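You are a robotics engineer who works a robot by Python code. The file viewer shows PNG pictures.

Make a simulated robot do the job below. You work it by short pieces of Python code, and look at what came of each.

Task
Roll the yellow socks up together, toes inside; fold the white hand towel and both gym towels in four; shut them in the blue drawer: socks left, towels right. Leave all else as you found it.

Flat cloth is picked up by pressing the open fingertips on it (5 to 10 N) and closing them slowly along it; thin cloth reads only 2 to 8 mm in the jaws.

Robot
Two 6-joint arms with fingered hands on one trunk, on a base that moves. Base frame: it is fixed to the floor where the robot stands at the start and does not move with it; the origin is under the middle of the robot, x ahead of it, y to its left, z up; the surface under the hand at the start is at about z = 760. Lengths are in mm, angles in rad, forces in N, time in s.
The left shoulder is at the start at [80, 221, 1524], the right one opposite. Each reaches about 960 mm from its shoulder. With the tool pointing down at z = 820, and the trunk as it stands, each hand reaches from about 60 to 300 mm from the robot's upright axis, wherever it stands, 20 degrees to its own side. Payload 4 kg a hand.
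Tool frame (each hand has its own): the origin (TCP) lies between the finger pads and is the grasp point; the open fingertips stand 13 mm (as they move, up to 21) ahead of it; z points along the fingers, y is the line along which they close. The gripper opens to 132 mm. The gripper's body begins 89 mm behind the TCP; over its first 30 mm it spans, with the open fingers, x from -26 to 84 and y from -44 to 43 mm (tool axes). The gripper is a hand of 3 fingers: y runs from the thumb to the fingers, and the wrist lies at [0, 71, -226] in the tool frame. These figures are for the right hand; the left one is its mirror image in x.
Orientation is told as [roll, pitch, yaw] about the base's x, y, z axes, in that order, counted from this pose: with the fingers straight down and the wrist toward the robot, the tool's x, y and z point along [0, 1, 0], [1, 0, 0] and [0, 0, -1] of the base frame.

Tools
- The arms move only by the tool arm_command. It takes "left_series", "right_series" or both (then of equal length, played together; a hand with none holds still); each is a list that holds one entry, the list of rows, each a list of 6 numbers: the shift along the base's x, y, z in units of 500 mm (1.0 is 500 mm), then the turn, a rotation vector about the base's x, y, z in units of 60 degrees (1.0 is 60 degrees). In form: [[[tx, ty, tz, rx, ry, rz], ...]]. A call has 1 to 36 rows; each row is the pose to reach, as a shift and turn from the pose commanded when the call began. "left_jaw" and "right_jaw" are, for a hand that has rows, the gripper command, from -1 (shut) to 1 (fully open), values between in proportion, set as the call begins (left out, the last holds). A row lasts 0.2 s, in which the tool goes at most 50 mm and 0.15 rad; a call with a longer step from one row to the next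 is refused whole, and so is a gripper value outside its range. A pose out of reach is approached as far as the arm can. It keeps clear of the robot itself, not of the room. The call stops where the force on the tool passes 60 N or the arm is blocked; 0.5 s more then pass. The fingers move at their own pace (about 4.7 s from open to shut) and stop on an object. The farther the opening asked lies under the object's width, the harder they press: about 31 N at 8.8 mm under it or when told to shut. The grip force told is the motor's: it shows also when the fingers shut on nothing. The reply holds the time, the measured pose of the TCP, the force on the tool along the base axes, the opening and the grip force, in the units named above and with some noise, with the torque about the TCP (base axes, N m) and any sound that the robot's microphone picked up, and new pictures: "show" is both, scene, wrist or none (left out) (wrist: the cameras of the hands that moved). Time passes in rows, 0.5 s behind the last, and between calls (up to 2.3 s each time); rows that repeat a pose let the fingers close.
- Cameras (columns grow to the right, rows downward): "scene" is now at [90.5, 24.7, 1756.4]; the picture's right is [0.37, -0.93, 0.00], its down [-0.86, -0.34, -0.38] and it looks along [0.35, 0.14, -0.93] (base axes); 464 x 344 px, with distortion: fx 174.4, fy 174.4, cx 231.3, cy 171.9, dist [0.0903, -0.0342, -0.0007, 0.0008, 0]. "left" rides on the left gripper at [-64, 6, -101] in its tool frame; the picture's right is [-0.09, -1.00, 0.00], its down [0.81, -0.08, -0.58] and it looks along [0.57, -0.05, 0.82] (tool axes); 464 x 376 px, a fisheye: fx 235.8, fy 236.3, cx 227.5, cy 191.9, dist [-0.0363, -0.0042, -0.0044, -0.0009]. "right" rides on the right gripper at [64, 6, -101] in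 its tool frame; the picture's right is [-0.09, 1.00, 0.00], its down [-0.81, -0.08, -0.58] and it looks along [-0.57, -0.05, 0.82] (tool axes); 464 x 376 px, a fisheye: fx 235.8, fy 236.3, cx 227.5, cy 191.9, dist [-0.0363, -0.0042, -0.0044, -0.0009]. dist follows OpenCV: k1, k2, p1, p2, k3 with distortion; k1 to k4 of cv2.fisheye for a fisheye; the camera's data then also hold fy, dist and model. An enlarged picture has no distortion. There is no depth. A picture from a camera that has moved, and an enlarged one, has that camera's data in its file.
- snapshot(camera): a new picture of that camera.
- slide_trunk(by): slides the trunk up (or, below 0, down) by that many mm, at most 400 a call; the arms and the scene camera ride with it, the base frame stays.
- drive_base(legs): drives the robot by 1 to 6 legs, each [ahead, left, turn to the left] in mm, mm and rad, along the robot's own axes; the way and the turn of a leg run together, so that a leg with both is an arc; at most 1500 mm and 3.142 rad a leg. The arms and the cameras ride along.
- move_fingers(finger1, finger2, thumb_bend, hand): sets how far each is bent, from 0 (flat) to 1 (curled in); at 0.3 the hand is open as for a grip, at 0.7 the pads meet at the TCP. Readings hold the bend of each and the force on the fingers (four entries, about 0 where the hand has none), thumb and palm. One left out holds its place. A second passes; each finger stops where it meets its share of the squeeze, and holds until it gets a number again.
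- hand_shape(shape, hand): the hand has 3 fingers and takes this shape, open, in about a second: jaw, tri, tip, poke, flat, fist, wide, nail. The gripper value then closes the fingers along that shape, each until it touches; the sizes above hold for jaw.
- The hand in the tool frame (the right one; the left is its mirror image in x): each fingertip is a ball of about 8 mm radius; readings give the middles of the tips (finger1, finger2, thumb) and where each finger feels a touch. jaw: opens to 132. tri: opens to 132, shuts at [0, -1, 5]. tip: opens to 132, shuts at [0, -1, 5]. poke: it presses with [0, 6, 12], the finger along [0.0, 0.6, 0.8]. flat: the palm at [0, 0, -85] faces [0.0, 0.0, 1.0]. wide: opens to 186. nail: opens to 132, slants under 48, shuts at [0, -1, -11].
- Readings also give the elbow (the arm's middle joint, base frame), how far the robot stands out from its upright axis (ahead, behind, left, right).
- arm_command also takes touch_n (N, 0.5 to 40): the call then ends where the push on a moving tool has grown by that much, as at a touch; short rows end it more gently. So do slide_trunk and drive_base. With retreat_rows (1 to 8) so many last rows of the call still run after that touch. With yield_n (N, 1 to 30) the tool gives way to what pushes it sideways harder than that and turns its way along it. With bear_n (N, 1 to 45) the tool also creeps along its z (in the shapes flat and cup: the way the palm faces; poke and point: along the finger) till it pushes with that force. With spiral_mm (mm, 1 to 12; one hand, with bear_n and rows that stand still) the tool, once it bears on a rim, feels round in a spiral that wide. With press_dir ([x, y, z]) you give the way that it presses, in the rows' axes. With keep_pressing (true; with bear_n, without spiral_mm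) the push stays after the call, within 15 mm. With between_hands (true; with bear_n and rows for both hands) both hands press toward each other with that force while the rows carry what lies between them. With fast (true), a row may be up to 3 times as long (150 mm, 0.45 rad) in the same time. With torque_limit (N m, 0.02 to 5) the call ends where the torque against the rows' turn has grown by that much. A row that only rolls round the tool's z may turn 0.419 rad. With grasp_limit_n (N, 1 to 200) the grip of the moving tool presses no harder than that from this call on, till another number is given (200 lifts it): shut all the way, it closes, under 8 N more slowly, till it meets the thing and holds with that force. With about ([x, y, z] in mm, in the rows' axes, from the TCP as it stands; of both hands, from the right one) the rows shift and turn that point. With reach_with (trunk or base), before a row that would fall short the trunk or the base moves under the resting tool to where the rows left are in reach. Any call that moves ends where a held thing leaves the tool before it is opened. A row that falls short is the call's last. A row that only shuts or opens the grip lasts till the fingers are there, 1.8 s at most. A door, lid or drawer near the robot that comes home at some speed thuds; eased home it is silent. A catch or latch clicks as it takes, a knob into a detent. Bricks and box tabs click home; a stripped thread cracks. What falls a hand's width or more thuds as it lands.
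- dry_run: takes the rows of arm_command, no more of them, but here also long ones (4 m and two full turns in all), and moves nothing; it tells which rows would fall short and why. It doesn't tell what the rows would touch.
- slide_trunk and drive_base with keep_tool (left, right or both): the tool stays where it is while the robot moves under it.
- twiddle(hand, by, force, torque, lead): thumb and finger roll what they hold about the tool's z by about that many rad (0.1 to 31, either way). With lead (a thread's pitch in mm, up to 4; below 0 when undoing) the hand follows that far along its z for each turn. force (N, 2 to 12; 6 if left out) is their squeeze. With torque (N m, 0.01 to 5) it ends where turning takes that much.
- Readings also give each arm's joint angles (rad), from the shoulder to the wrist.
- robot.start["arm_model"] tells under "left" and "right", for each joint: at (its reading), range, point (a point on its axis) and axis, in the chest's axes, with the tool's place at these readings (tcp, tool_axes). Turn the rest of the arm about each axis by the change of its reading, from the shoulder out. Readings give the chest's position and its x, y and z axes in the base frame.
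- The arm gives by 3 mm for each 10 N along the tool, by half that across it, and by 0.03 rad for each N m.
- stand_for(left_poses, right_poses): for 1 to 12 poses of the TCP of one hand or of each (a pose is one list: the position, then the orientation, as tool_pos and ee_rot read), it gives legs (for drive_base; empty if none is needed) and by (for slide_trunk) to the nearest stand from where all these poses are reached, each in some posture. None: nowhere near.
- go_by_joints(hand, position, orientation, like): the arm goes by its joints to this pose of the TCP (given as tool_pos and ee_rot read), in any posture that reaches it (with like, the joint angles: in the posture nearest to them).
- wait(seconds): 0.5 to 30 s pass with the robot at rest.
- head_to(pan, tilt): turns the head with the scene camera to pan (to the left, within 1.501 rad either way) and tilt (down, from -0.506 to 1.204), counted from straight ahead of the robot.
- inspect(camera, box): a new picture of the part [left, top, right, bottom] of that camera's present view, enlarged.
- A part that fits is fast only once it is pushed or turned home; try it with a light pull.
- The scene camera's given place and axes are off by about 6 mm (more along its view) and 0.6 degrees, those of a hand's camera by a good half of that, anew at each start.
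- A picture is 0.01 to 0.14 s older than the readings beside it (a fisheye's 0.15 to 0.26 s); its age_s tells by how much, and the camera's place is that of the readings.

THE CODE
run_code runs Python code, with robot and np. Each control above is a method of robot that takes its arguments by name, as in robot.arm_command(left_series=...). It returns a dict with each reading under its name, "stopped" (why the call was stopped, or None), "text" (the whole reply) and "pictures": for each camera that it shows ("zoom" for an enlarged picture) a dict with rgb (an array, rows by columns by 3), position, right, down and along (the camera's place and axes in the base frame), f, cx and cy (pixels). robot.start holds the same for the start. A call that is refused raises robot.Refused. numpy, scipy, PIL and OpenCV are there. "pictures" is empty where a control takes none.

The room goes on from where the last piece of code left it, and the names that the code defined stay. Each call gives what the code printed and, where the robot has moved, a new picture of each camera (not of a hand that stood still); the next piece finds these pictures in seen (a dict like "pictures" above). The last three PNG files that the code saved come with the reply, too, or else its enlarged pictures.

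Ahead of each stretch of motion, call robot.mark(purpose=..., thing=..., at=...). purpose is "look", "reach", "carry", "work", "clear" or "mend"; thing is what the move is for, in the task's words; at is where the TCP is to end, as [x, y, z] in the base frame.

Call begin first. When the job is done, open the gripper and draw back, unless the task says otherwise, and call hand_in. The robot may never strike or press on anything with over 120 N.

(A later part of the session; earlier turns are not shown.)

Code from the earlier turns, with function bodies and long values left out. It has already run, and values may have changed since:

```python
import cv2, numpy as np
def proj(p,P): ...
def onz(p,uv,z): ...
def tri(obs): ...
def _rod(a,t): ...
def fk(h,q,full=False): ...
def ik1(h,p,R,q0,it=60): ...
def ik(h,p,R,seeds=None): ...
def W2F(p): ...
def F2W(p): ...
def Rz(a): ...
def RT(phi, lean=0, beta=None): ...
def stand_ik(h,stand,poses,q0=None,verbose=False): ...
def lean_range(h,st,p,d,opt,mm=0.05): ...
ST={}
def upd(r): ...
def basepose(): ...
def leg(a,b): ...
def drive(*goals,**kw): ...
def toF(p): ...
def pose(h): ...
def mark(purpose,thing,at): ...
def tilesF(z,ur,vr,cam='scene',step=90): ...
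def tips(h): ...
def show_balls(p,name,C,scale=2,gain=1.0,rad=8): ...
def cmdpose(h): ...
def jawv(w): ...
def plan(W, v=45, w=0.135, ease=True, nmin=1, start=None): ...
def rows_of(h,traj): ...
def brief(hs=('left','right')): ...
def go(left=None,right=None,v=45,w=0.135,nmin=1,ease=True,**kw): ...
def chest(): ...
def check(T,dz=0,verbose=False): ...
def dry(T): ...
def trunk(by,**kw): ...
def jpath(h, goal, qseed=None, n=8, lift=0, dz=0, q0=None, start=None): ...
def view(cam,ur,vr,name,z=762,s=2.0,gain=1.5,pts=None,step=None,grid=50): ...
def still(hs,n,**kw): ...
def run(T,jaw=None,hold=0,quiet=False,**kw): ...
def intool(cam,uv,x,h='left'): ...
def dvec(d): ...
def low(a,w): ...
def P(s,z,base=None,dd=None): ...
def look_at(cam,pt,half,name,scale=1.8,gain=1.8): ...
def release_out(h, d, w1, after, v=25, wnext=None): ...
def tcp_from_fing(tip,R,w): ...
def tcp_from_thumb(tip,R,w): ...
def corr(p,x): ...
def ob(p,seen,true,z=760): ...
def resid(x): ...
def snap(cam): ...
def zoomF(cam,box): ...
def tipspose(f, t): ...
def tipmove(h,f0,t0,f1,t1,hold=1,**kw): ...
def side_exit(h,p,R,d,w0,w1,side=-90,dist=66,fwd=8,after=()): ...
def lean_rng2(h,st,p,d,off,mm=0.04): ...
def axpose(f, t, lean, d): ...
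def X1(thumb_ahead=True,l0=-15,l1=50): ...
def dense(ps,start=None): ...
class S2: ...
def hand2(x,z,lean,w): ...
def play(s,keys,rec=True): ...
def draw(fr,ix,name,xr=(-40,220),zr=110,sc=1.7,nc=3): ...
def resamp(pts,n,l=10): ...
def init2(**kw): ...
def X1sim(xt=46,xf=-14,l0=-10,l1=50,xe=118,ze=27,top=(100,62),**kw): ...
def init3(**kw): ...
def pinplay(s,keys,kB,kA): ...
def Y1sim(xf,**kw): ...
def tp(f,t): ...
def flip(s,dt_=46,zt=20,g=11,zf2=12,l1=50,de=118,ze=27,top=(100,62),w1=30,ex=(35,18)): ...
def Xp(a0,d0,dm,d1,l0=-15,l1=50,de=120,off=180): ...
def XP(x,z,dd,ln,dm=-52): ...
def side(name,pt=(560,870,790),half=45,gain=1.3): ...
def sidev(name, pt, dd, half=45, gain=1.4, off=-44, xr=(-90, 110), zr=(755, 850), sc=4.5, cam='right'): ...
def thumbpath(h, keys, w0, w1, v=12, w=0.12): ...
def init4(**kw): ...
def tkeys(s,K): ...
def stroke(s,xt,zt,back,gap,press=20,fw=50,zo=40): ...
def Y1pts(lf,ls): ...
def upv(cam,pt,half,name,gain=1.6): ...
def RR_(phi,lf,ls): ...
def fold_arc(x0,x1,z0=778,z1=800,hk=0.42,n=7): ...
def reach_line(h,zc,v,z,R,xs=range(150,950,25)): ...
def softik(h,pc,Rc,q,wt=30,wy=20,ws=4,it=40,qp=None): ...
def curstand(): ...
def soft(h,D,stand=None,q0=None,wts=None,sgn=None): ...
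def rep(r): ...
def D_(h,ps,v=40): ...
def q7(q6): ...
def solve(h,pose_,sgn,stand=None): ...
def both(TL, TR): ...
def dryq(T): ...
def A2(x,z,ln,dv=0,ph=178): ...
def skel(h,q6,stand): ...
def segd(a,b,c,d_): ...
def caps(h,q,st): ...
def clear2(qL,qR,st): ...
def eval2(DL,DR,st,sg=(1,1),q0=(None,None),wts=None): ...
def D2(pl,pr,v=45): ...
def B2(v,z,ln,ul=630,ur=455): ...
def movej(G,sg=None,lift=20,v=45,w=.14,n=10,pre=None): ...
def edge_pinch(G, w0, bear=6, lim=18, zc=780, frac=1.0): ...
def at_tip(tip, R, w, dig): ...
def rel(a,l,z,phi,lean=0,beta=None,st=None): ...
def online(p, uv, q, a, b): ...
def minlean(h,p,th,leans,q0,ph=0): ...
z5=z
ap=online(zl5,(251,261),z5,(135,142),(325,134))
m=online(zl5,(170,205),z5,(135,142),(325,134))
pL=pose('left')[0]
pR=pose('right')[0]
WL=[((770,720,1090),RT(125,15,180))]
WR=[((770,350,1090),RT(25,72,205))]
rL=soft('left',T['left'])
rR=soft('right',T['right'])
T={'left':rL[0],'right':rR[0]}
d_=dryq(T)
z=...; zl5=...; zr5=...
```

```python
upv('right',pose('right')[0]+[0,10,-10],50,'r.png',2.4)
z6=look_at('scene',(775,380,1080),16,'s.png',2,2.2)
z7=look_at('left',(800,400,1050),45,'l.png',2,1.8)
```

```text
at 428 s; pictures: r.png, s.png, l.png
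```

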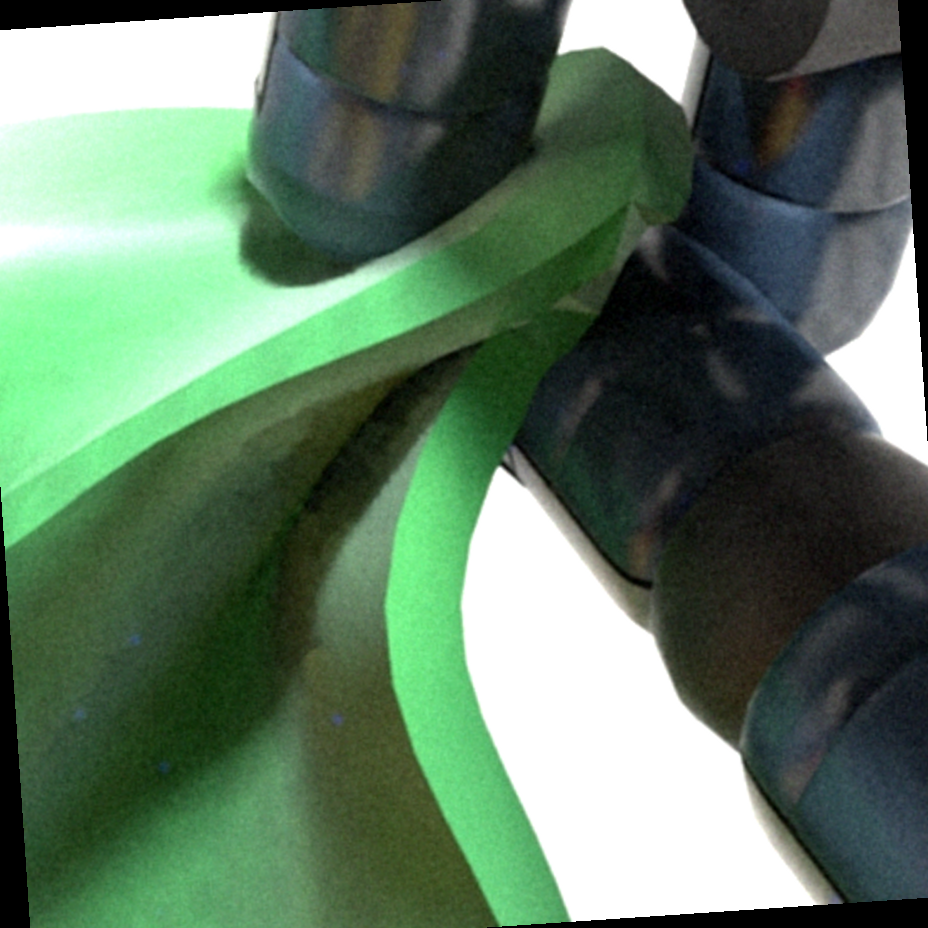

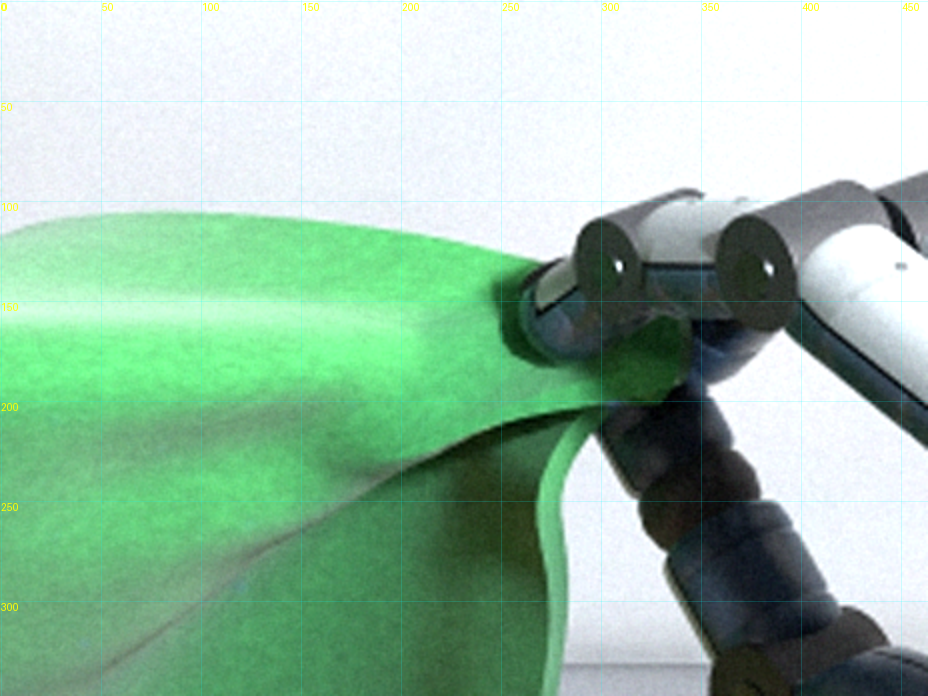

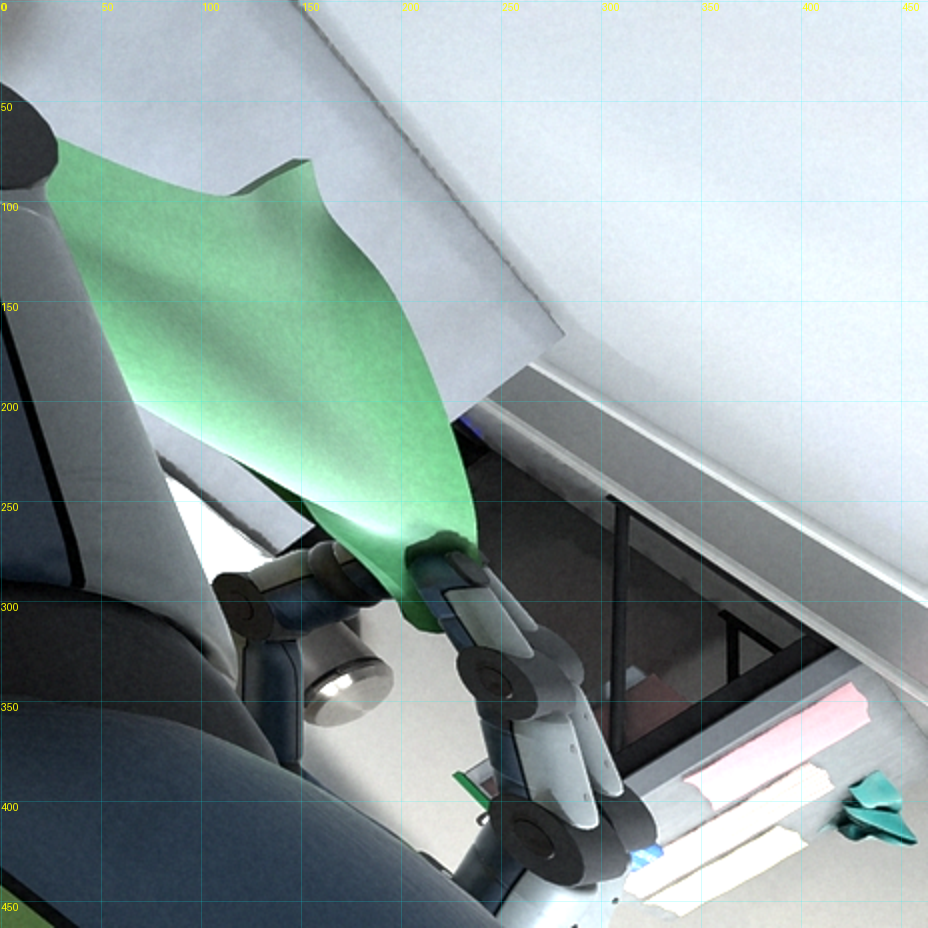

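```python
mark('mend','green gym towel',(700,470,960))
WL=[((745,690,1200),RT(125,25,180))]
WR=[((745,540,985),RT(25,62,205))]
T=plan({'left':WL,'right':WR},v=36); rL=soft('left',T['left']); rR=soft('right',T['right']); print(rep(rL),rep(rR))
T={'left':rL[0],'right':rR[0]}; d_=dryq(T); print(d_)
if 'every row' in d_[0]:
    r=run(T,quiet=True)
    p,R=cmdpose('right')
    T={'right':[(p,R)]*2+plan({'right':[((690,470,975),R)]},v=25)['right']}
    r=run(T,jaw={'right':45}); brief(['left'])
    z=look_at('scene',(760,640,980),70,'s.png',2.2,1.8); z8=z
    zr8=look_at('right',(760,660,920),130,'r.png',2,2.2)
```

```text
start dev [0. 0.] max tilt 0 yaw 0 end [0. 0.] perr 0.0 dq 0.04 start dev [ 0. -0.] max tilt 0 yaw 0 end [ 0. -0.] perr 0.0 dq 0.07
['every row is in reach']
  right p [690.4 469.2 975. ] y [0.43 0.2  0.88] z [ 0.8   0.38 -0.47] F [ 1.   1.  -3.6] w 46.1 g 0.0 tipz [1000.3  999.6  945.7] ff [0.0, 0.1, 0.0, 0.1, 0.1, 0.1] q [ 0.03 -0.    2.07  0.18 -1.72 -0.42]
  left p [ 742.2  689.9 1199.3] y [-0.52  0.82 -0.24] z [ 0.42  0.   -0.91] F [-1.1 -0.2 -1.6] w 0.0 g 17.7 tipz [1198.1 1189.8 1198.6] ff [0.0, 0.1, 0.0, 0.1, 0.1, 0.0] q [-0.24  0.6   2.06  0.37 -1.7   2.52]
at 435 s; pictures: scene, right, left, s.png, r.png
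```

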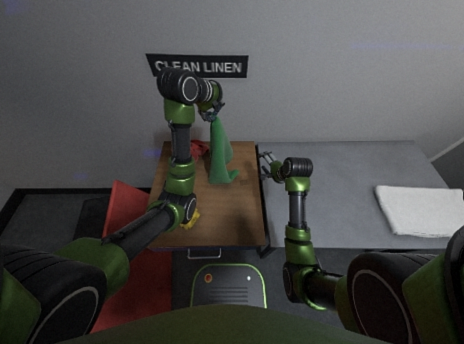

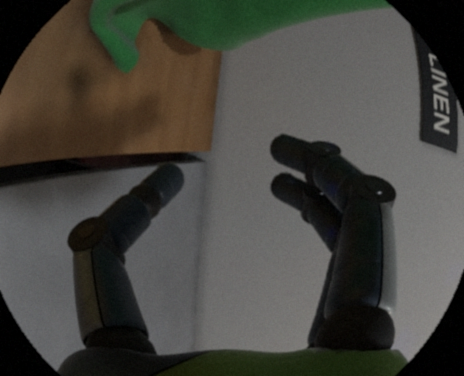

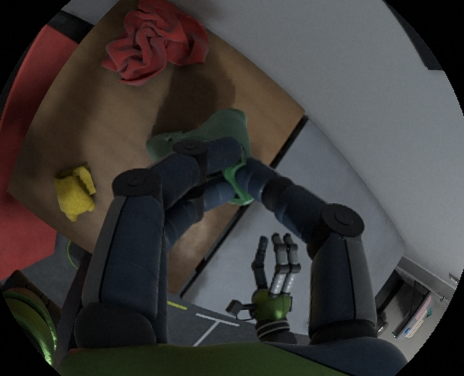

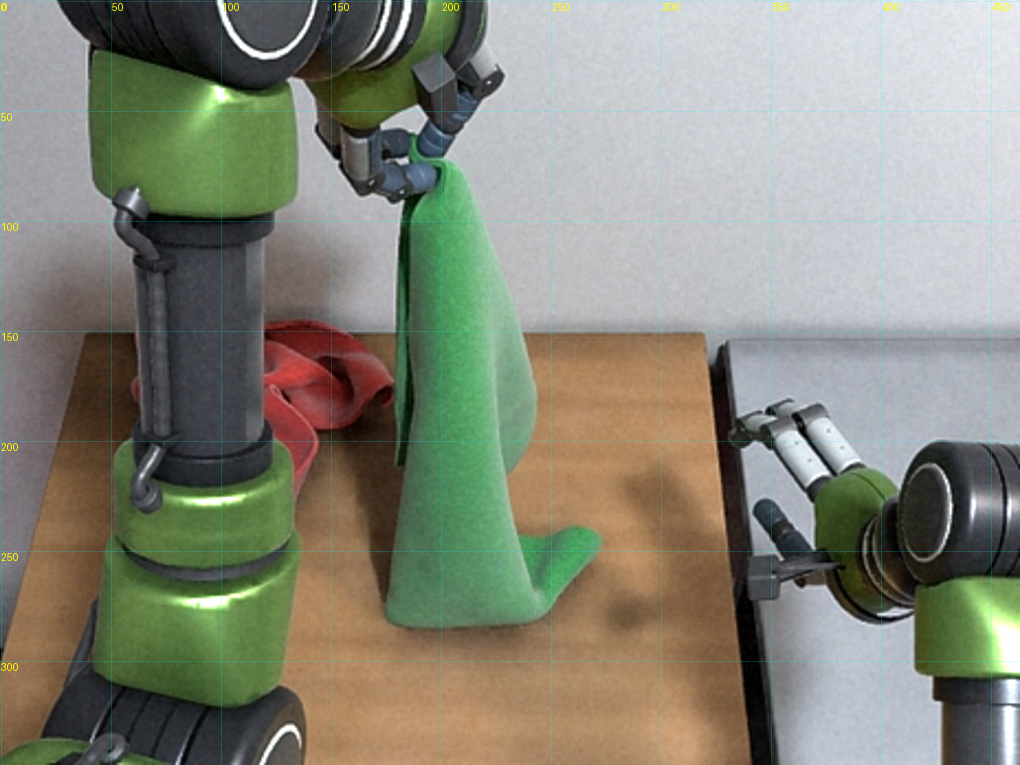

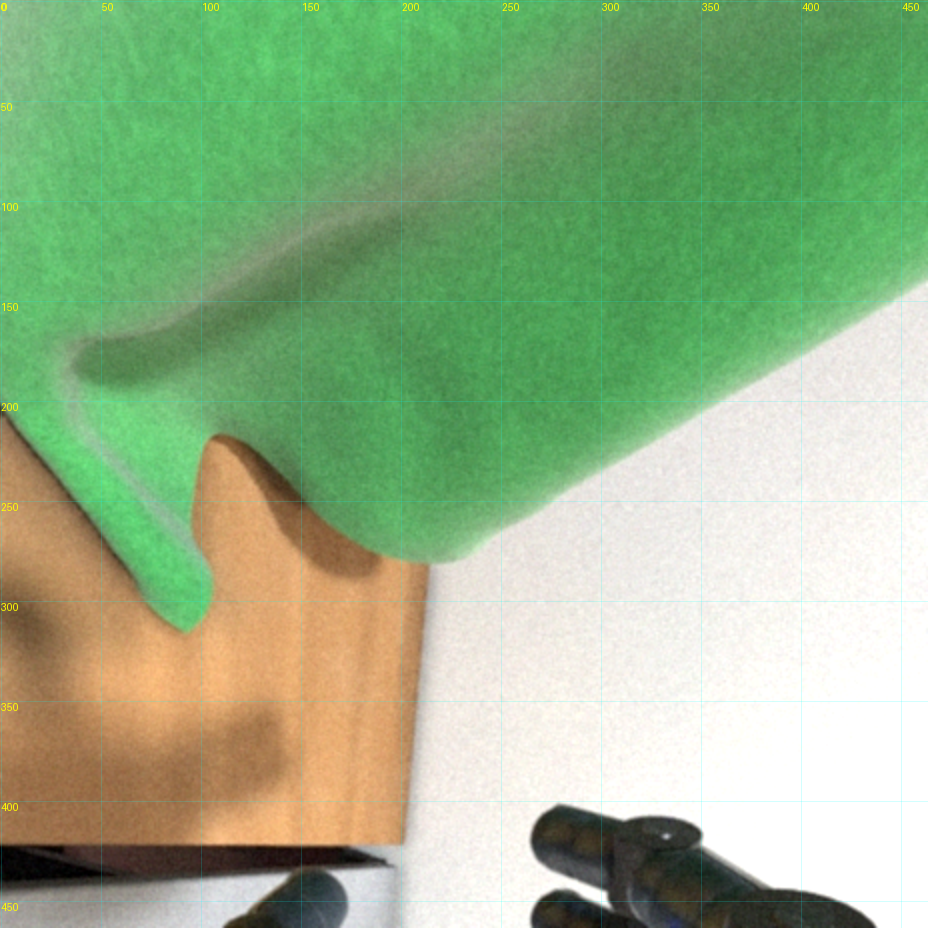

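```python
zl8=look_at('left',(770,690,860),70,'l.png',2,2.4)
z9=look_at('scene',(780,700,930),22,'s.png',2,2.2)
for zz in (860,890,920):
    X=onz(z8,(181,211),zz)[0]; print(X.round(),proj(zl8,X).round())
```

```text
[778. 734. 860.] [209. 210.]
[756. 730. 890.] [195. 242.]
[734. 726. 920.] [180. 278.]
at 435 s; pictures: l.png, s.png
```

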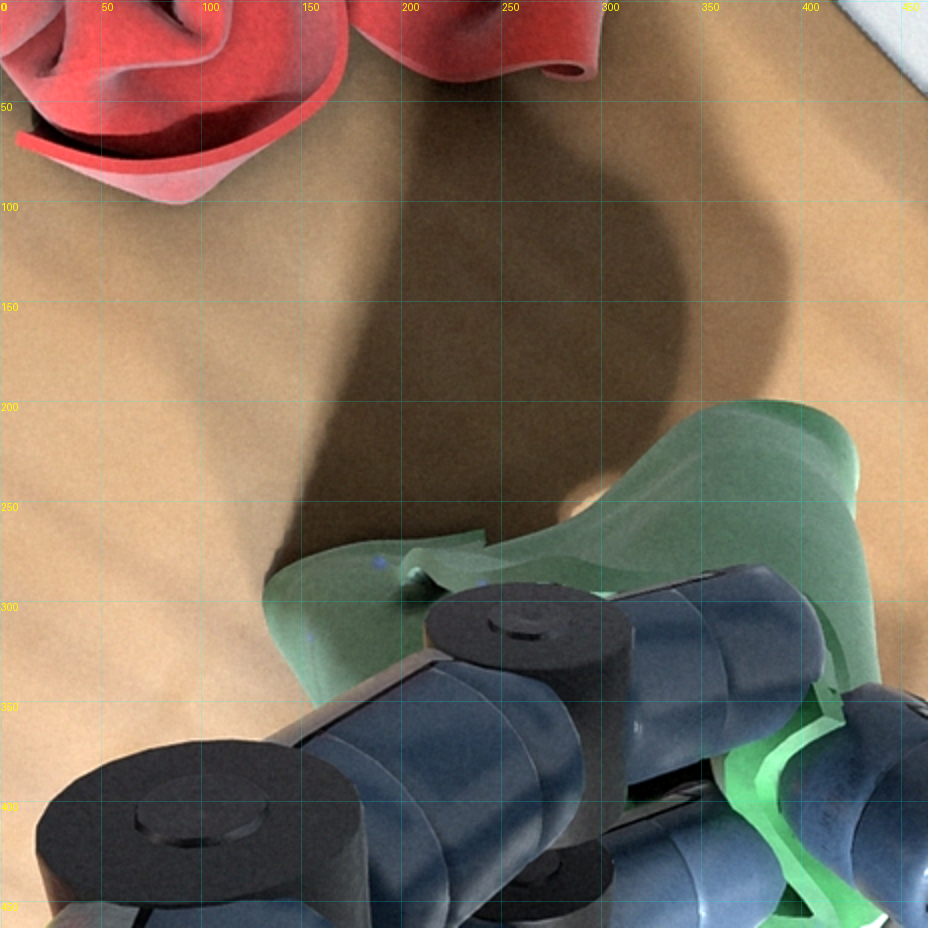

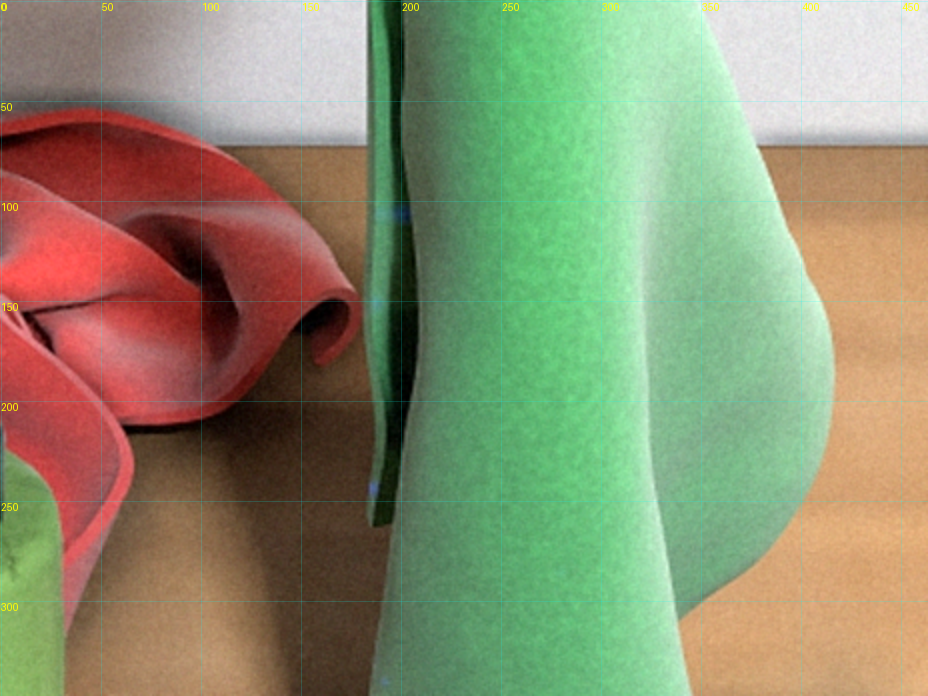

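```python
mark('carry','green gym towel',(840,270,1395))
WL=[((830,690,1395),RT(130,35,180))]
T=plan({'left':WL},v=36); rL=soft('left',T['left']); print(rep(rL),rL[3][-1].round(2))
Tr=movej({'right':((640,420,975),RT(270,0))},sg={'right':1},lift=0)
T=both(rL[0],Tr['right']); d_=dryq(T); print(len(T['left']),d_)
print(np.array([p for p,_ in T['right']]).round().T)
```

```text
start dev [ 0. -0.] max tilt 0 yaw 0 end [0. 0.] perr 0.0 dq 0.08 [-0.21  1.06  1.76  0.32 -1.66  2.54]
goal off right [ 7.35 13.56] 0.10573946818633707
Traceback (most recent call last):
  File "code203", line 4, in <module>
    Tr=movej({'right':((640,420,975),RT(270,0))},sg={'right':1},lift=0)
  File "code159", line 11, in movej
    W=jpath(h,g,qseed=q,n=n,lift=lift if np.isscalar(lift) else lift[h])
  File "code18", line 13, in jpath
    s=np.zeros(7); s[JI]=qseed; q1,e,m=ik1(h,(p1-o)@Rb,Rb.T@goal[1],s); assert e<3e-3,e
                                                                               ^^^^^^
AssertionError: 0.08903160402969906
at 435 s; pictures: none, as the robot has not moved
```

```python
T={'left':rL[0]}; d_=dryq(T); print(d_)
if 'every row' in d_[0]:
    r=run(T)
    z8=look_at('scene',(830,680,1080),85,'s.png',2.2,1.8)
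    zr8=look_at('right',(830,690,950),130,'r.png',2,2.2)
    zl8=look_at('left',(830,690,1000),70,'l.png',2,2.4)
```

```text
['every row is in reach']
  left p [ 827.4  689.7 1394.6] y [-0.53  0.77 -0.36] z [ 0.57  0.   -0.82] F [-1.6  0.4 -1.8] w 0.0 g 18.0 tipz [1394.4 1383.6 1395.6] ff [0.1, 0.0, 0.0, 0.0, 0.0, 0.1] q [-0.22  1.06  1.78  0.31 -1.69  2.54]
at 441 s; pictures: scene, left, s.png, r.png, l.png
```

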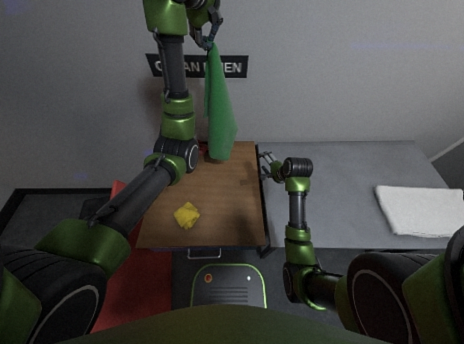

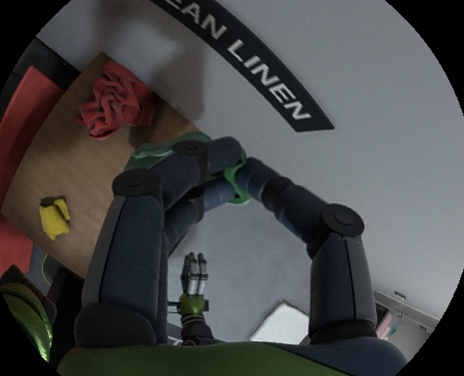

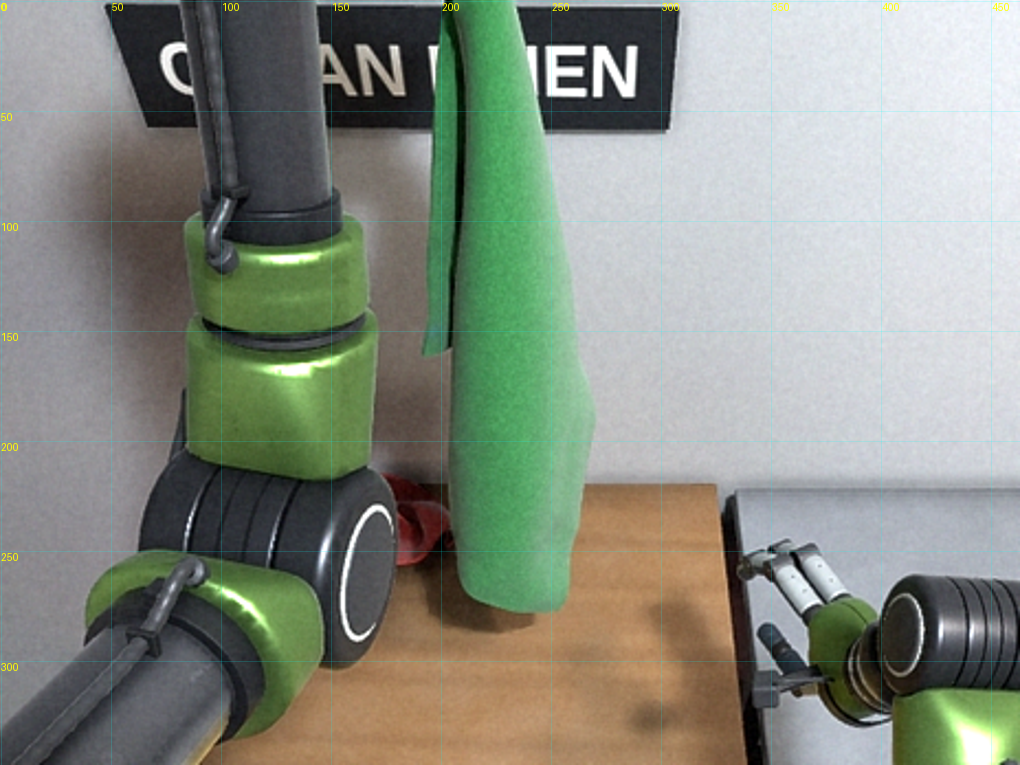

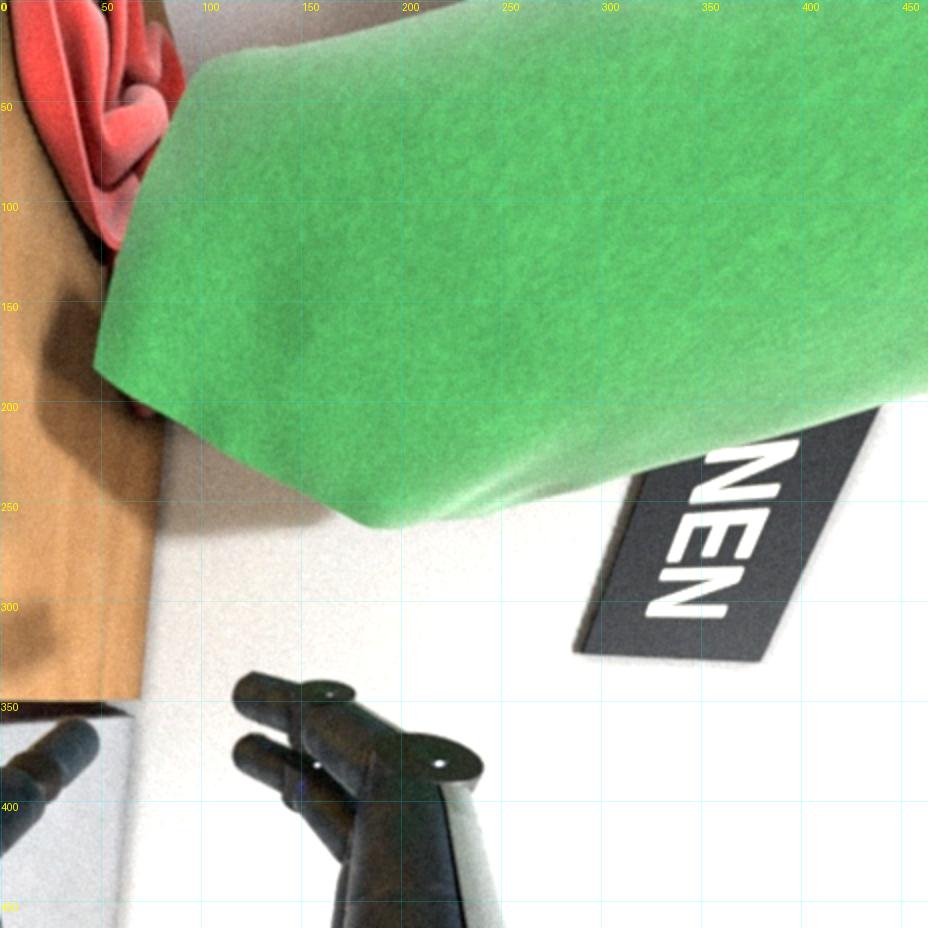

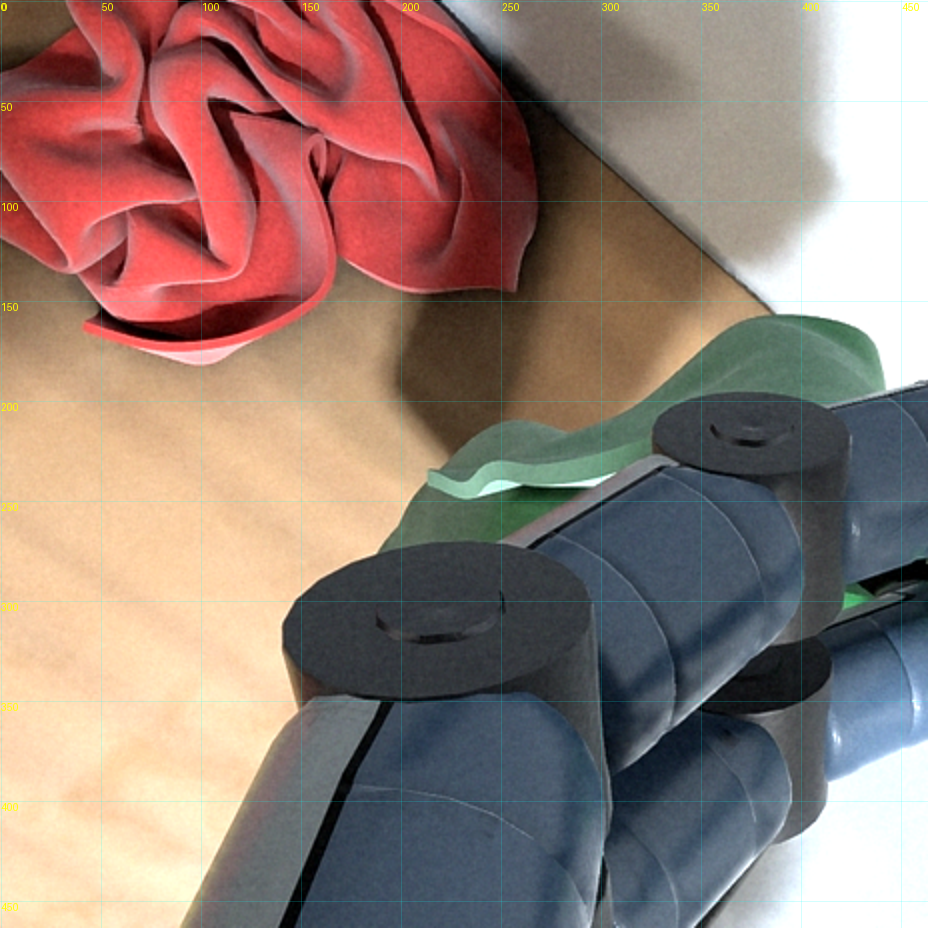

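```python
z9=look_at('scene',(815,735,1110),22,'s.png',2,2.0)
G4=tri([(z8,(192,161)),(zl8,(214,236))]); print('G4',G4)
print('G2',tri([(z8,(255,277)),(zr8,(47,183))]))
print('fold far', online(zr8,(190,263),z8,(270,185),(270,190)))
for ph in (150,160,170,180):
  for v_ in (690,800):
    for ln in (35,):
        r_=soft('left',[((830,v_,1395),RT(ph,ln,180+ph-130))]); print(ph,v_,ln,r_[1].round(),r_[2].round(),r_[3].round(2))
        r_=soft('left',[((830,v_,1395),RT(ph,ln,180))]); print('   b180',r_[1].round(),r_[2].round(),r_[3].round(2))
for ph in (270,90):
  for ln in (90,70,50):
    for th in (0,-20):
      for sg in (1,-1):
        q,dev,pe=solve('right',(G4[0]+[0,-20,20],RT(ph+th,ln,180+th)),sg); 
        if np.abs(dev).max()<12 and pe<2: print(ph,ln,th,sg,q.round(2),dev.round())
```

```text
G4 (array([ 811.05,  736.09, 1118.72]), [4.945855244490361, 4.945855244490277])
G2 (array([749.2 , 638.02, 879.85]), [2.0302459022924255, 2.03024590229242])
fold far [ 891.    609.54 1018.34]
150 690 35 [[0. 1.]] [0.] [[-0.32  1.07  1.73 -0.08 -1.63  2.68]]
   b180 [[0. 1.]] [0.] [[-0.25  1.03  1.8   0.1  -1.58  2.8 ]]
150 800 35 [[0. 1.]] [0.] [[-0.11  1.04  1.82  0.1  -1.7   2.62]]
   b180 [[0. 0.]] [0.] [[-0.03  1.01  1.86  0.3  -1.63  2.75]]
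160 690 35 [[0. 2.]] [0.] [[-0.37  1.08  1.68 -0.28 -1.62  2.76]]
   b180 [[4. 6.]] [0.] [[-0.26  1.01  1.82  0.04 -1.55  2.85]]
160 800 35 [[0. 1.]] [0.] [[-0.17  1.05  1.8  -0.1  -1.68  2.68]]
   b180 [[2. 2.]] [0.] [[-0.05  1.    1.88  0.2  -1.6   2.85]]
170 690 35 [[0. 3.]] [0.] [[-0.42  1.1   1.61 -0.46 -1.6   2.85]]
   b180 [[10. 13.]] [0.] [[-0.27  0.99  1.84  0.01 -1.52  2.85]]
170 800 35 [[0. 2.]] [0.] [[-0.22  1.06  1.75 -0.3  -1.66  2.75]]
   b180 [[8. 8.]] [0.] [[-0.06  0.98  1.9   0.14 -1.58  2.85]]
180 690 35 [[3. 9.]] [0.] [[-0.44  1.11  1.57 -0.56 -1.59  2.85]]
   b180 [[17. 20.]] [0.] [[-0.28  0.98  1.86 -0.01 -1.49  2.85]]
180 800 35 [[0. 3.]] [0.] [[-0.26  1.08  1.68 -0.48 -1.65  2.84]]
   b180 [[15. 14.]] [0.] [[-0.08  0.97  1.91  0.09 -1.56  2.85]]
270 90 0 1 [-0.54  0.27  1.7   0.41 -0.43  1.2 ] [0. 0.]
270 90 0 -1 [-0.53  0.27  1.7  -2.66  0.44 -2.01] [ 0. -1.]
270 90 -20 1 [-0.69  0.37  1.55 -0.78 -0.48  2.29] [ 0. -0.]
270 70 0 1 [-0.52  0.38  1.78  0.27 -0.88  1.57] [ 0. -0.]
270 70 0 -1 [-0.47  0.36  1.79 -2.66  0.91 -1.73] [ 1. -6.]
270 70 -20 1 [-0.66  0.46  1.65 -0.36 -0.85  2.12] [ 0. -0.]
270 50 0 1 [-0.49  0.55  1.72  0.32 -1.26  1.79] [ 0. -0.]
270 50 0 -1 [-0.44  0.54  1.73 -2.66  1.29 -1.45] [ 2. -6.]
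270 50 -20 1 [-0.6   0.59  1.64 -0.11 -1.19  2.16] [ 0. -0.]
90 90 0 1 [-0.76  0.5   1.35  1.61  1.45  2.85] [ 0. -0.]
90 90 0 -1 [-0.76  0.5   1.35 -1.54 -1.46 -0.28] [ 0. -0.]
90 90 -20 1 [-0.8   0.67  1.09  1.57  1.74  2.85] [ 6. -6.]
90 90 -20 -1 [-0.8   0.76  0.89 -1.59 -1.84 -0.09] [ 0. -0.]
90 70 0 1 [-0.74  0.58  1.44  1.86  1.6   2.45] [ 0. -0.]
90 70 0 -1 [-0.74  0.58  1.44 -1.29 -1.6  -0.7 ] [ 0. -0.]
90 70 -20 1 [-0.78  0.77  1.1   1.76  1.87  2.67] [ 0. -3.]
90 70 -20 -1 [-0.78  0.77  1.1  -1.38 -1.87 -0.47] [ 0. -3.]
90 50 0 1 [-0.7   0.73  1.38  2.04  1.79  2.14] [ 0. -0.]
90 50 0 -1 [-0.7   0.73  1.38 -1.1  -1.79 -1.  ] [ 0. -0.]
90 50 -20 1 [-0.73  0.78  1.27  1.96  1.87  2.31] [  3. -11.]
90 50 -20 -1 [-0.73  0.78  1.27 -1.18 -1.87 -0.83] [  3. -11.]
at 445 s; pictures: s.png
```

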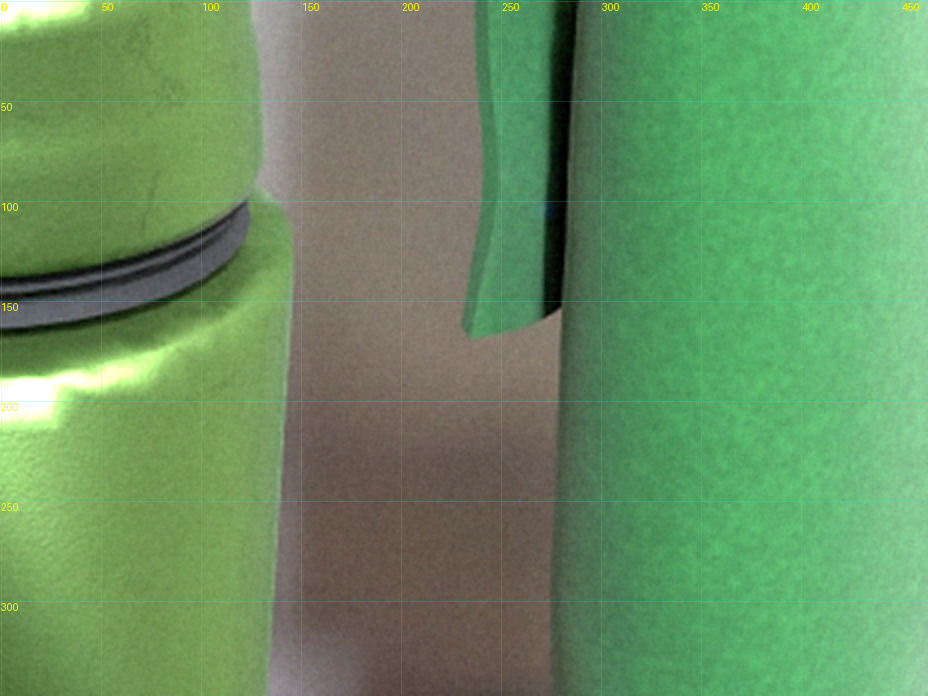

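```python
mark('reach','green gym towel',(800,712,1135))
RLn=RT(168,35,218)
TL=plan({'left':[((828,690,1395),RLn)]},v=36,w=0.06)['left']
RRn=RT(255,72,165); print(RRn.T.round(2))
Ppre=np.array([790,716,1135.])-RRn[:,2]*105
Tr=movej({'right':(Ppre,RRn)},sg={'right':1},lift=0)
T=both(soft('left',TL)[0],Tr['right']); d_=dryq(T); print(len(T['left']),d_)
print(np.array([p for p,_ in T['right']]).round().T)
e=eval2(T['left'],T['right'],curstand(),q0=(ST['left_joint angles'],ST['right_joint angles'])); print(np.round(e[2:],1))
```

```text
[[ 0.3  -0.08  0.95]
 [-0.26 -0.97  0.  ]
 [ 0.92 -0.25 -0.31]]
17 ['left hand would fall short: row 12, 13 (row 12: the arm would meet the other arm; short by 0.0 mm and 0.07 rad; another posture of the arm reaches the last pose; with reach_with the robot looks for a place from which the rows are in reach)', 'right hand would fall short: row 12 (row 12: the arm would meet the other arm; short by 24.0 mm and 0.14 rad; the last pose is in reach with the trunk moved by 100.0 mm; with reach_with the robot looks for a place from which the rows are in reach)']
[[ 700.  718.  733.  744.  753.  759.  761.  761.  759.  755.  749.  742.  733.  724.  712.  700.  694.]
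 [ 473.  480.  488.  498.  510.  523.  537.  553.  571.  590.  610.  631.  654.  678.  703.  728.  742.]
 [ 981.  995. 1010. 1026. 1042. 1058. 1073. 1087. 1101. 1112. 1123. 1133. 1141. 1149. 1157. 1164. 1167.]]
[  0.7   0.  -82.2 190.3]
at 445 s; pictures: scene
```

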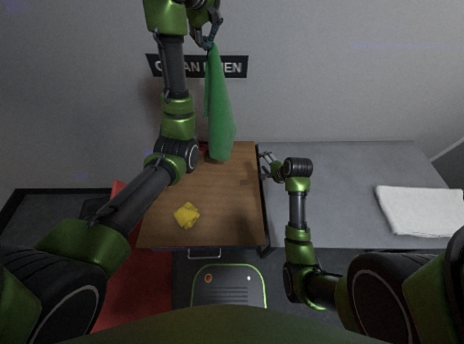

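```python
st=curstand(); res=[]
for dz in (0,80,140,200):
  for vL in (690,780,860):
    for uL in (828,760):
      for ph,ln,th in ((168,35,-15),(168,20,-15),(178,25,0)):
        RLn=RT(ph,ln,ph+50); RRn=RT(270+th,88,180+th); s_=(st[0],st[1],st[2],st[3]+dz)
        Pg=np.array([uL-28,vL+22,1135.])
        e=eval2([((uL,vL,1395),RLn)]*2,[(Pg-RRn[:,2]*90,RRn),(Pg,RRn)],s_,sg=(1,1),q0=(ST['left_joint angles'],q7([-.6,.4,1.6,0,-.5,1.8])))
        res.append((round(e[4]),dz,vL,uL,ph,ln,th,round(e[2],1),round(e[3],1),round(e[5]),e[1][3][-1].round(2)))
for r_ in sorted([x for x in res if x[7]<6],key=lambda x:-x[0])[:25]: print(r_)
print([x for x in res if x[1]==0 and x[7]<6])
```

```text
(30, 0, 780, 828, 168, 20, -15, np.float64(5.6), np.float64(0.0), 180, array([-0.79,  0.46,  1.43, -0.77, -0.48,  2.32]))
(17, 0, 860, 828, 178, 25, 0, np.float64(3.4), np.float64(0.0), 183, array([-0.81,  0.53,  1.32, -0.32, -0.32,  1.9 ]))
(0, 80, 780, 760, 178, 25, 0, np.float64(5.0), np.float64(0.0), 197, array([-0.79,  0.21,  1.56, -0.36, -0.25,  1.94]))
(-5, 0, 690, 828, 168, 35, -15, np.float64(4.0), np.float64(0.0), 197, array([-0.66,  0.31,  1.65, -0.5 , -0.48,  2.05]))
(-11, 0, 780, 828, 168, 35, -15, np.float64(5.6), np.float64(0.0), 180, array([-0.79,  0.46,  1.43, -0.77, -0.48,  2.32]))
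(-20, 0, 780, 760, 178, 25, 0, np.float64(4.2), np.float64(0.1), 193, array([-0.8 ,  0.25,  1.74, -0.25, -0.46,  1.83]))
(-23, 0, 690, 760, 168, 35, -15, np.float64(4.3), np.float64(0.0), 199, array([-0.76,  0.18,  1.83, -0.63, -0.57,  2.16]))
(-25, 0, 780, 760, 168, 35, -15, np.float64(5.1), np.float64(0.0), 166, array([-0.89,  0.34,  1.61, -0.86, -0.6 ,  2.37]))
[(-5, 0, 690, 828, 168, 35, -15, np.float64(4.0), np.float64(0.0), 197, array([-0.66,  0.31,  1.65, -0.5 , -0.48,  2.05])), (-23, 0, 690, 760, 168, 35, -15, np.float64(4.3), np.float64(0.0), 199, array([-0.76,  0.18,  1.83, -0.63, -0.57,  2.16])), (-11, 0, 780, 828, 168, 35, -15, np.float64(5.6), np.float64(0.0), 180, array([-0.79,  0.46,  1.43, -0.77, -0.48,  2.32])), (30, 0, 780, 828, 168, 20, -15, np.float64(5.6), np.float64(0.0), 180, array([-0.79,  0.46,  1.43, -0.77, -0.48,  2.32])), (-25, 0, 780, 760, 168, 35, -15, np.float64(5.1), np.float64(0.0), 166, array([-0.89,  0.34,  1.61, -0.86, -0.6 ,  2.37])), (-20, 0, 780, 760, 178, 25, 0, np.float64(4.2), np.float64(0.1), 193, array([-0.8 ,  0.25,  1.74, -0.25, -0.46,  1.83])), (17, 0, 860, 828, 178, 25, 0, np.float64(3.4), np.float64(0.0), 183, array([-0.81,  0.53,  1.32, -0.32, -0.32,  1.9 ]))]
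at 445 s; pictures: none, as the robot has not moved
```

```python
res=[]
for dz in (0,60):
  for zL in (1395,1440):
   for vL in (720,780):
    for uL in (828,870):
      for ph,ln,th in ((165,15,-15),(165,25,-15),(170,20,-10)):
        RLn=RT(ph,ln,ph+50); RRn=RT(270+th,90,180+th); s_=(st[0],st[1],st[2],st[3]+dz)
        Pg=np.array([uL-28,vL+22,zL-260.])
        e=eval2([((uL,vL,zL),RLn)]*2,[(Pg-RRn[:,2]*90,RRn),(Pg,RRn)],s_,sg=(1,1),q0=(ST['left_joint angles'],q7([-.7,.4,1.6,-.6,-.5,2.1])))
        res.append((round(e[4]),dz,zL,vL,uL,ph,ln,th,e[0][1][-1].round().tolist(),e[1][1].round().tolist(),round(e[5]),e[0][3][-1].round(2)))
for r_ in sorted(res,key=lambda x:-x[0])[:40]: print(r_)
```

```text
(82, 60, 1395, 720, 870, 165, 15, -15, [3.0, 8.0], [[2.0, -3.0], [1.0, -1.0]], 198, array([-0.23,  1.16,  1.38, -0.05, -1.66,  2.85]))
(77, 60, 1440, 720, 870, 165, 15, -15, [3.0, 8.0], [[1.0, -2.0], [0.0, 0.0]], 197, array([-0.24,  1.26,  1.32, -0.06, -1.69,  2.85]))
(76, 0, 1395, 720, 870, 165, 15, -15, [3.0, 7.0], [[1.0, -1.0], [0.0, 1.0]], 198, array([-0.24,  1.3 ,  1.29, -0.06, -1.7 ,  2.85]))
(74, 0, 1440, 720, 870, 165, 15, -15, [3.0, 7.0], [[0.0, -0.0], [0.0, 1.0]], 199, array([-0.24,  1.41,  1.2 , -0.07, -1.72,  2.85]))
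(73, 60, 1395, 720, 870, 170, 20, -10, [4.0, 9.0], [[1.0, -1.0], [0.0, 1.0]], 201, array([-0.27,  1.12,  1.44, -0.17, -1.61,  2.85]))
(73, 60, 1395, 780, 870, 165, 15, -15, [2.0, 4.0], [[3.0, -4.0], [2.0, -2.0]], 192, array([-0.14,  1.15,  1.42, -0.01, -1.68,  2.85]))
(70, 0, 1395, 780, 870, 165, 15, -15, [2.0, 4.0], [[1.0, -3.0], [0.0, -1.0]], 193, array([-0.14,  1.28,  1.33, -0.02, -1.73,  2.85]))
(70, 60, 1440, 780, 870, 165, 15, -15, [2.0, 4.0], [[1.0, -3.0], [1.0, -1.0]], 193, array([-0.14,  1.25,  1.36, -0.02, -1.72,  2.85]))
(69, 0, 1440, 780, 870, 165, 15, -15, [2.0, 4.0], [[0.0, -2.0], [0.0, 0.0]], 196, array([-0.14,  1.39,  1.24, -0.02, -1.75,  2.85]))
(65, 60, 1440, 720, 870, 170, 20, -10, [4.0, 9.0], [[0.0, 0.0], [0.0, 2.0]], 200, array([-0.27,  1.22,  1.38, -0.19, -1.65,  2.85]))
(64, 0, 1395, 720, 870, 170, 20, -10, [4.0, 8.0], [[0.0, 0.0], [0.0, 2.0]], 200, array([-0.27,  1.25,  1.35, -0.19, -1.66,  2.85]))
(62, 60, 1395, 780, 870, 170, 20, -10, [2.0, 5.0], [[2.0, -3.0], [1.0, -2.0]], 194, array([-0.17,  1.11,  1.48, -0.13, -1.64,  2.85]))
(59, 0, 1440, 720, 870, 170, 20, -10, [4.0, 8.0], [[0.0, 1.0], [0.0, 2.0]], 202, array([-0.28,  1.36,  1.27, -0.2 , -1.68,  2.85]))
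(59, 60, 1395, 720, 828, 165, 15, -15, [4.0, 7.0], [[2.0, -3.0], [0.0, -0.0]], 190, array([-0.26,  1.09,  1.56, -0.09, -1.77,  2.85]))
(58, 60, 1440, 780, 870, 170, 20, -10, [2.0, 5.0], [[1.0, -2.0], [0.0, 0.0]], 194, array([-0.18,  1.21,  1.42, -0.14, -1.68,  2.85]))
(57, 0, 1395, 780, 870, 170, 20, -10, [2.0, 5.0], [[1.0, -1.0], [0.0, 0.0]], 194, array([-0.18,  1.24,  1.4 , -0.15, -1.69,  2.85]))
(57, 60, 1395, 780, 828, 165, 15, -15, [2.0, 4.0], [[2.0, -4.0], [1.0, -1.0]], 178, array([-0.15,  1.08,  1.61, -0.03, -1.8 ,  2.85]))
(54, 0, 1440, 780, 870, 170, 20, -10, [2.0, 4.0], [[0.0, -0.0], [0.0, 1.0]], 197, array([-0.18,  1.35,  1.31, -0.15, -1.71,  2.85]))
(53, 60, 1395, 720, 870, 165, 25, -15, [1.0, 3.0], [[2.0, -3.0], [1.0, -1.0]], 198, array([-0.28,  1.08,  1.5 , -0.2 , -1.57,  2.85]))
(52, 60, 1395, 720, 828, 170, 20, -10, [4.0, 8.0], [[1.0, -2.0], [0.0, 1.0]], 197, array([-0.3 ,  1.06,  1.61, -0.22, -1.72,  2.85]))
(48, 60, 1440, 720, 870, 165, 25, -15, [1.0, 3.0], [[1.0, -2.0], [0.0, 0.0]], 197, array([-0.28,  1.18,  1.44, -0.21, -1.61,  2.85]))
(47, 60, 1440, 720, 828, 165, 15, -15, [4.0, 7.0], [[1.0, -2.0], [0.0, 1.0]], 188, array([-0.26,  1.2 ,  1.5 , -0.11, -1.81,  2.85]))
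(46, 0, 1395, 720, 870, 165, 25, -15, [1.0, 3.0], [[1.0, -1.0], [0.0, 1.0]], 198, array([-0.28,  1.22,  1.42, -0.22, -1.62,  2.85]))
(46, 60, 1395, 780, 828, 170, 20, -10, [2.0, 4.0], [[2.0, -3.0], [1.0, -1.0]], 183, array([-0.19,  1.04,  1.66, -0.17, -1.75,  2.85]))
(46, 60, 1440, 780, 828, 165, 15, -15, [2.0, 4.0], [[1.0, -3.0], [0.0, -0.0]], 178, array([-0.15,  1.18,  1.55, -0.04, -1.84,  2.85]))
(44, 0, 1395, 720, 828, 165, 15, -15, [4.0, 6.0], [[1.0, -2.0], [0.0, 1.0]], 188, array([-0.26,  1.23,  1.48, -0.11, -1.82,  2.85]))
(44, 60, 1395, 780, 870, 165, 25, -15, [0.0, 0.0], [[3.0, -4.0], [2.0, -2.0]], 192, array([-0.18,  1.06,  1.55, -0.15, -1.6 ,  2.85]))
(43, 0, 1395, 780, 828, 165, 15, -15, [2.0, 3.0], [[1.0, -3.0], [0.0, -0.0]], 178, array([-0.16,  1.22,  1.52, -0.04, -1.86,  2.85]))
(43, 0, 1440, 720, 870, 165, 25, -15, [1.0, 2.0], [[0.0, -0.0], [0.0, 1.0]], 199, array([-0.28,  1.32,  1.34, -0.22, -1.65,  2.85]))
(41, 60, 1440, 720, 828, 170, 20, -10, [4.0, 7.0], [[0.0, -1.0], [0.0, 2.0]], 194, array([-0.3 ,  1.16,  1.55, -0.24, -1.76,  2.85]))
(40, 0, 1395, 780, 870, 165, 25, -15, [0.0, 0.0], [[1.0, -3.0], [0.0, -1.0]], 193, array([-0.18,  1.2 ,  1.47, -0.16, -1.66,  2.84]))
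(40, 60, 1440, 780, 870, 165, 25, -15, [0.0, 0.0], [[1.0, -3.0], [1.0, -1.0]], 193, array([-0.18,  1.17,  1.49, -0.16, -1.64,  2.84]))
(38, 0, 1440, 720, 828, 165, 15, -15, [4.0, 6.0], [[0.0, -1.0], [0.0, 1.0]], 187, array([-0.27,  1.34,  1.39, -0.12, -1.85,  2.85]))
(38, 0, 1440, 780, 870, 165, 25, -15, [0.0, 0.0], [[0.0, -2.0], [0.0, 0.0]], 196, array([-0.18,  1.31,  1.39, -0.16, -1.68,  2.83]))
(38, 60, 1440, 780, 828, 170, 20, -10, [2.0, 4.0], [[1.0, -2.0], [0.0, 0.0]], 182, array([-0.2 ,  1.15,  1.6 , -0.18, -1.8 ,  2.85]))
(37, 0, 1395, 720, 828, 170, 20, -10, [4.0, 7.0], [[0.0, -0.0], [0.0, 2.0]], 193, array([-0.3 ,  1.2 ,  1.53, -0.24, -1.78,  2.85]))
(36, 60, 1395, 720, 828, 165, 25, -15, [1.0, 2.0], [[2.0, -3.0], [0.0, -0.0]], 190, array([-0.31,  1.02,  1.66, -0.24, -1.68,  2.85]))
(35, 0, 1395, 780, 828, 170, 20, -10, [2.0, 3.0], [[1.0, -2.0], [0.0, 1.0]], 182, array([-0.2 ,  1.18,  1.57, -0.19, -1.81,  2.85]))
(34, 0, 1440, 780, 828, 165, 15, -15, [3.0, 3.0], [[0.0, -2.0], [0.0, 0.0]], 179, array([-0.16,  1.31,  1.47, -0.07, -1.87,  2.85]))
(34, 60, 1440, 720, 828, 165, 25, -15, [1.0, 2.0], [[1.0, -2.0], [0.0, 1.0]], 188, array([-0.31,  1.12,  1.61, -0.25, -1.73,  2.85]))
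at 445 s; pictures: none, as the robot has not moved
```

```python
RLn=RT(165,20,215); pLn=np.array([865,740,1395.])
TL=plan({'left':[(pLn,RLn)]},v=36,w=0.06)['left']
RRn=RT(258,90,168)
Ppre=pLn+[-28,24,-262]-RRn[:,2]*125
Tr=movej({'right':(Ppre,RRn)},sg={'right':1},lift=0)['right']
p0r=cmdpose('right')[0]; n=len(Tr); s=np.linspace(0,1,n+1)[1:]; s=3*s**2-2*s**3
Tr=[(p0r+(Ppre-p0r)*si,R) for si,(p,R) in zip(s,Tr)]
TLs=soft('left',TL)[0]; TLs=TLs+[TLs[-1]]*max(0,n-len(TLs))
T=both(TLs,Tr); d_=dryq(T); print(len(T['left']),d_)
e=eval2(T['left'],T['right'],curstand(),q0=(ST['left_joint angles'],ST['right_joint angles'])); print(np.round(e[2:],1),rep(e[1]))
if 'every row' in d_[0]:
    r=run(T,jaw={'right':30})
    z8=look_at('scene',(830,765,1130),30,'s.png',2,1.8)
    zr8=look_at('right',(830,765,1130),90,'r.png',2,2.2)
    zl8=look_at('left',(840,765,1100),50,'l.png',2,2.4)
```

```text
18 ['every row is in reach']
[  1.    0.   52.4 182.1] start dev [ 0. -0.] max tilt 0 yaw 1 end [ 0. -0.] perr 0.0 dq 0.21
  left p [ 862.5  741.2 1394.5] y [-0.91  0.35 -0.21] z [ 0.3   0.21 -0.93] F [-1.1  0.1 -1.5] w 0.0 g 18.1 tipz [1392.6 1385.7 1394.2] ff [0.1, 0.0, 0.1, 0.0, 0.1, 0.1] q [-0.24  1.24  1.43 -0.13 -1.71  2.85]
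  right p [ 714.9  789.7 1133.1] y [-0.21 -0.98  0.  ] z [ 0.98 -0.21  0.  ] F [ 0.7  1.4 -3.8] w 28.6 g 0.1 tipz [1144.6 1121.4 1132.6] ff [0.1, 0.1, 0.1, 0.1, 0.0, 0.0] q [-0.89  0.26  1.71 -0.83 -0.55  2.32]
at 451 s; pictures: scene, right, left, s.png, r.png, l.png
```

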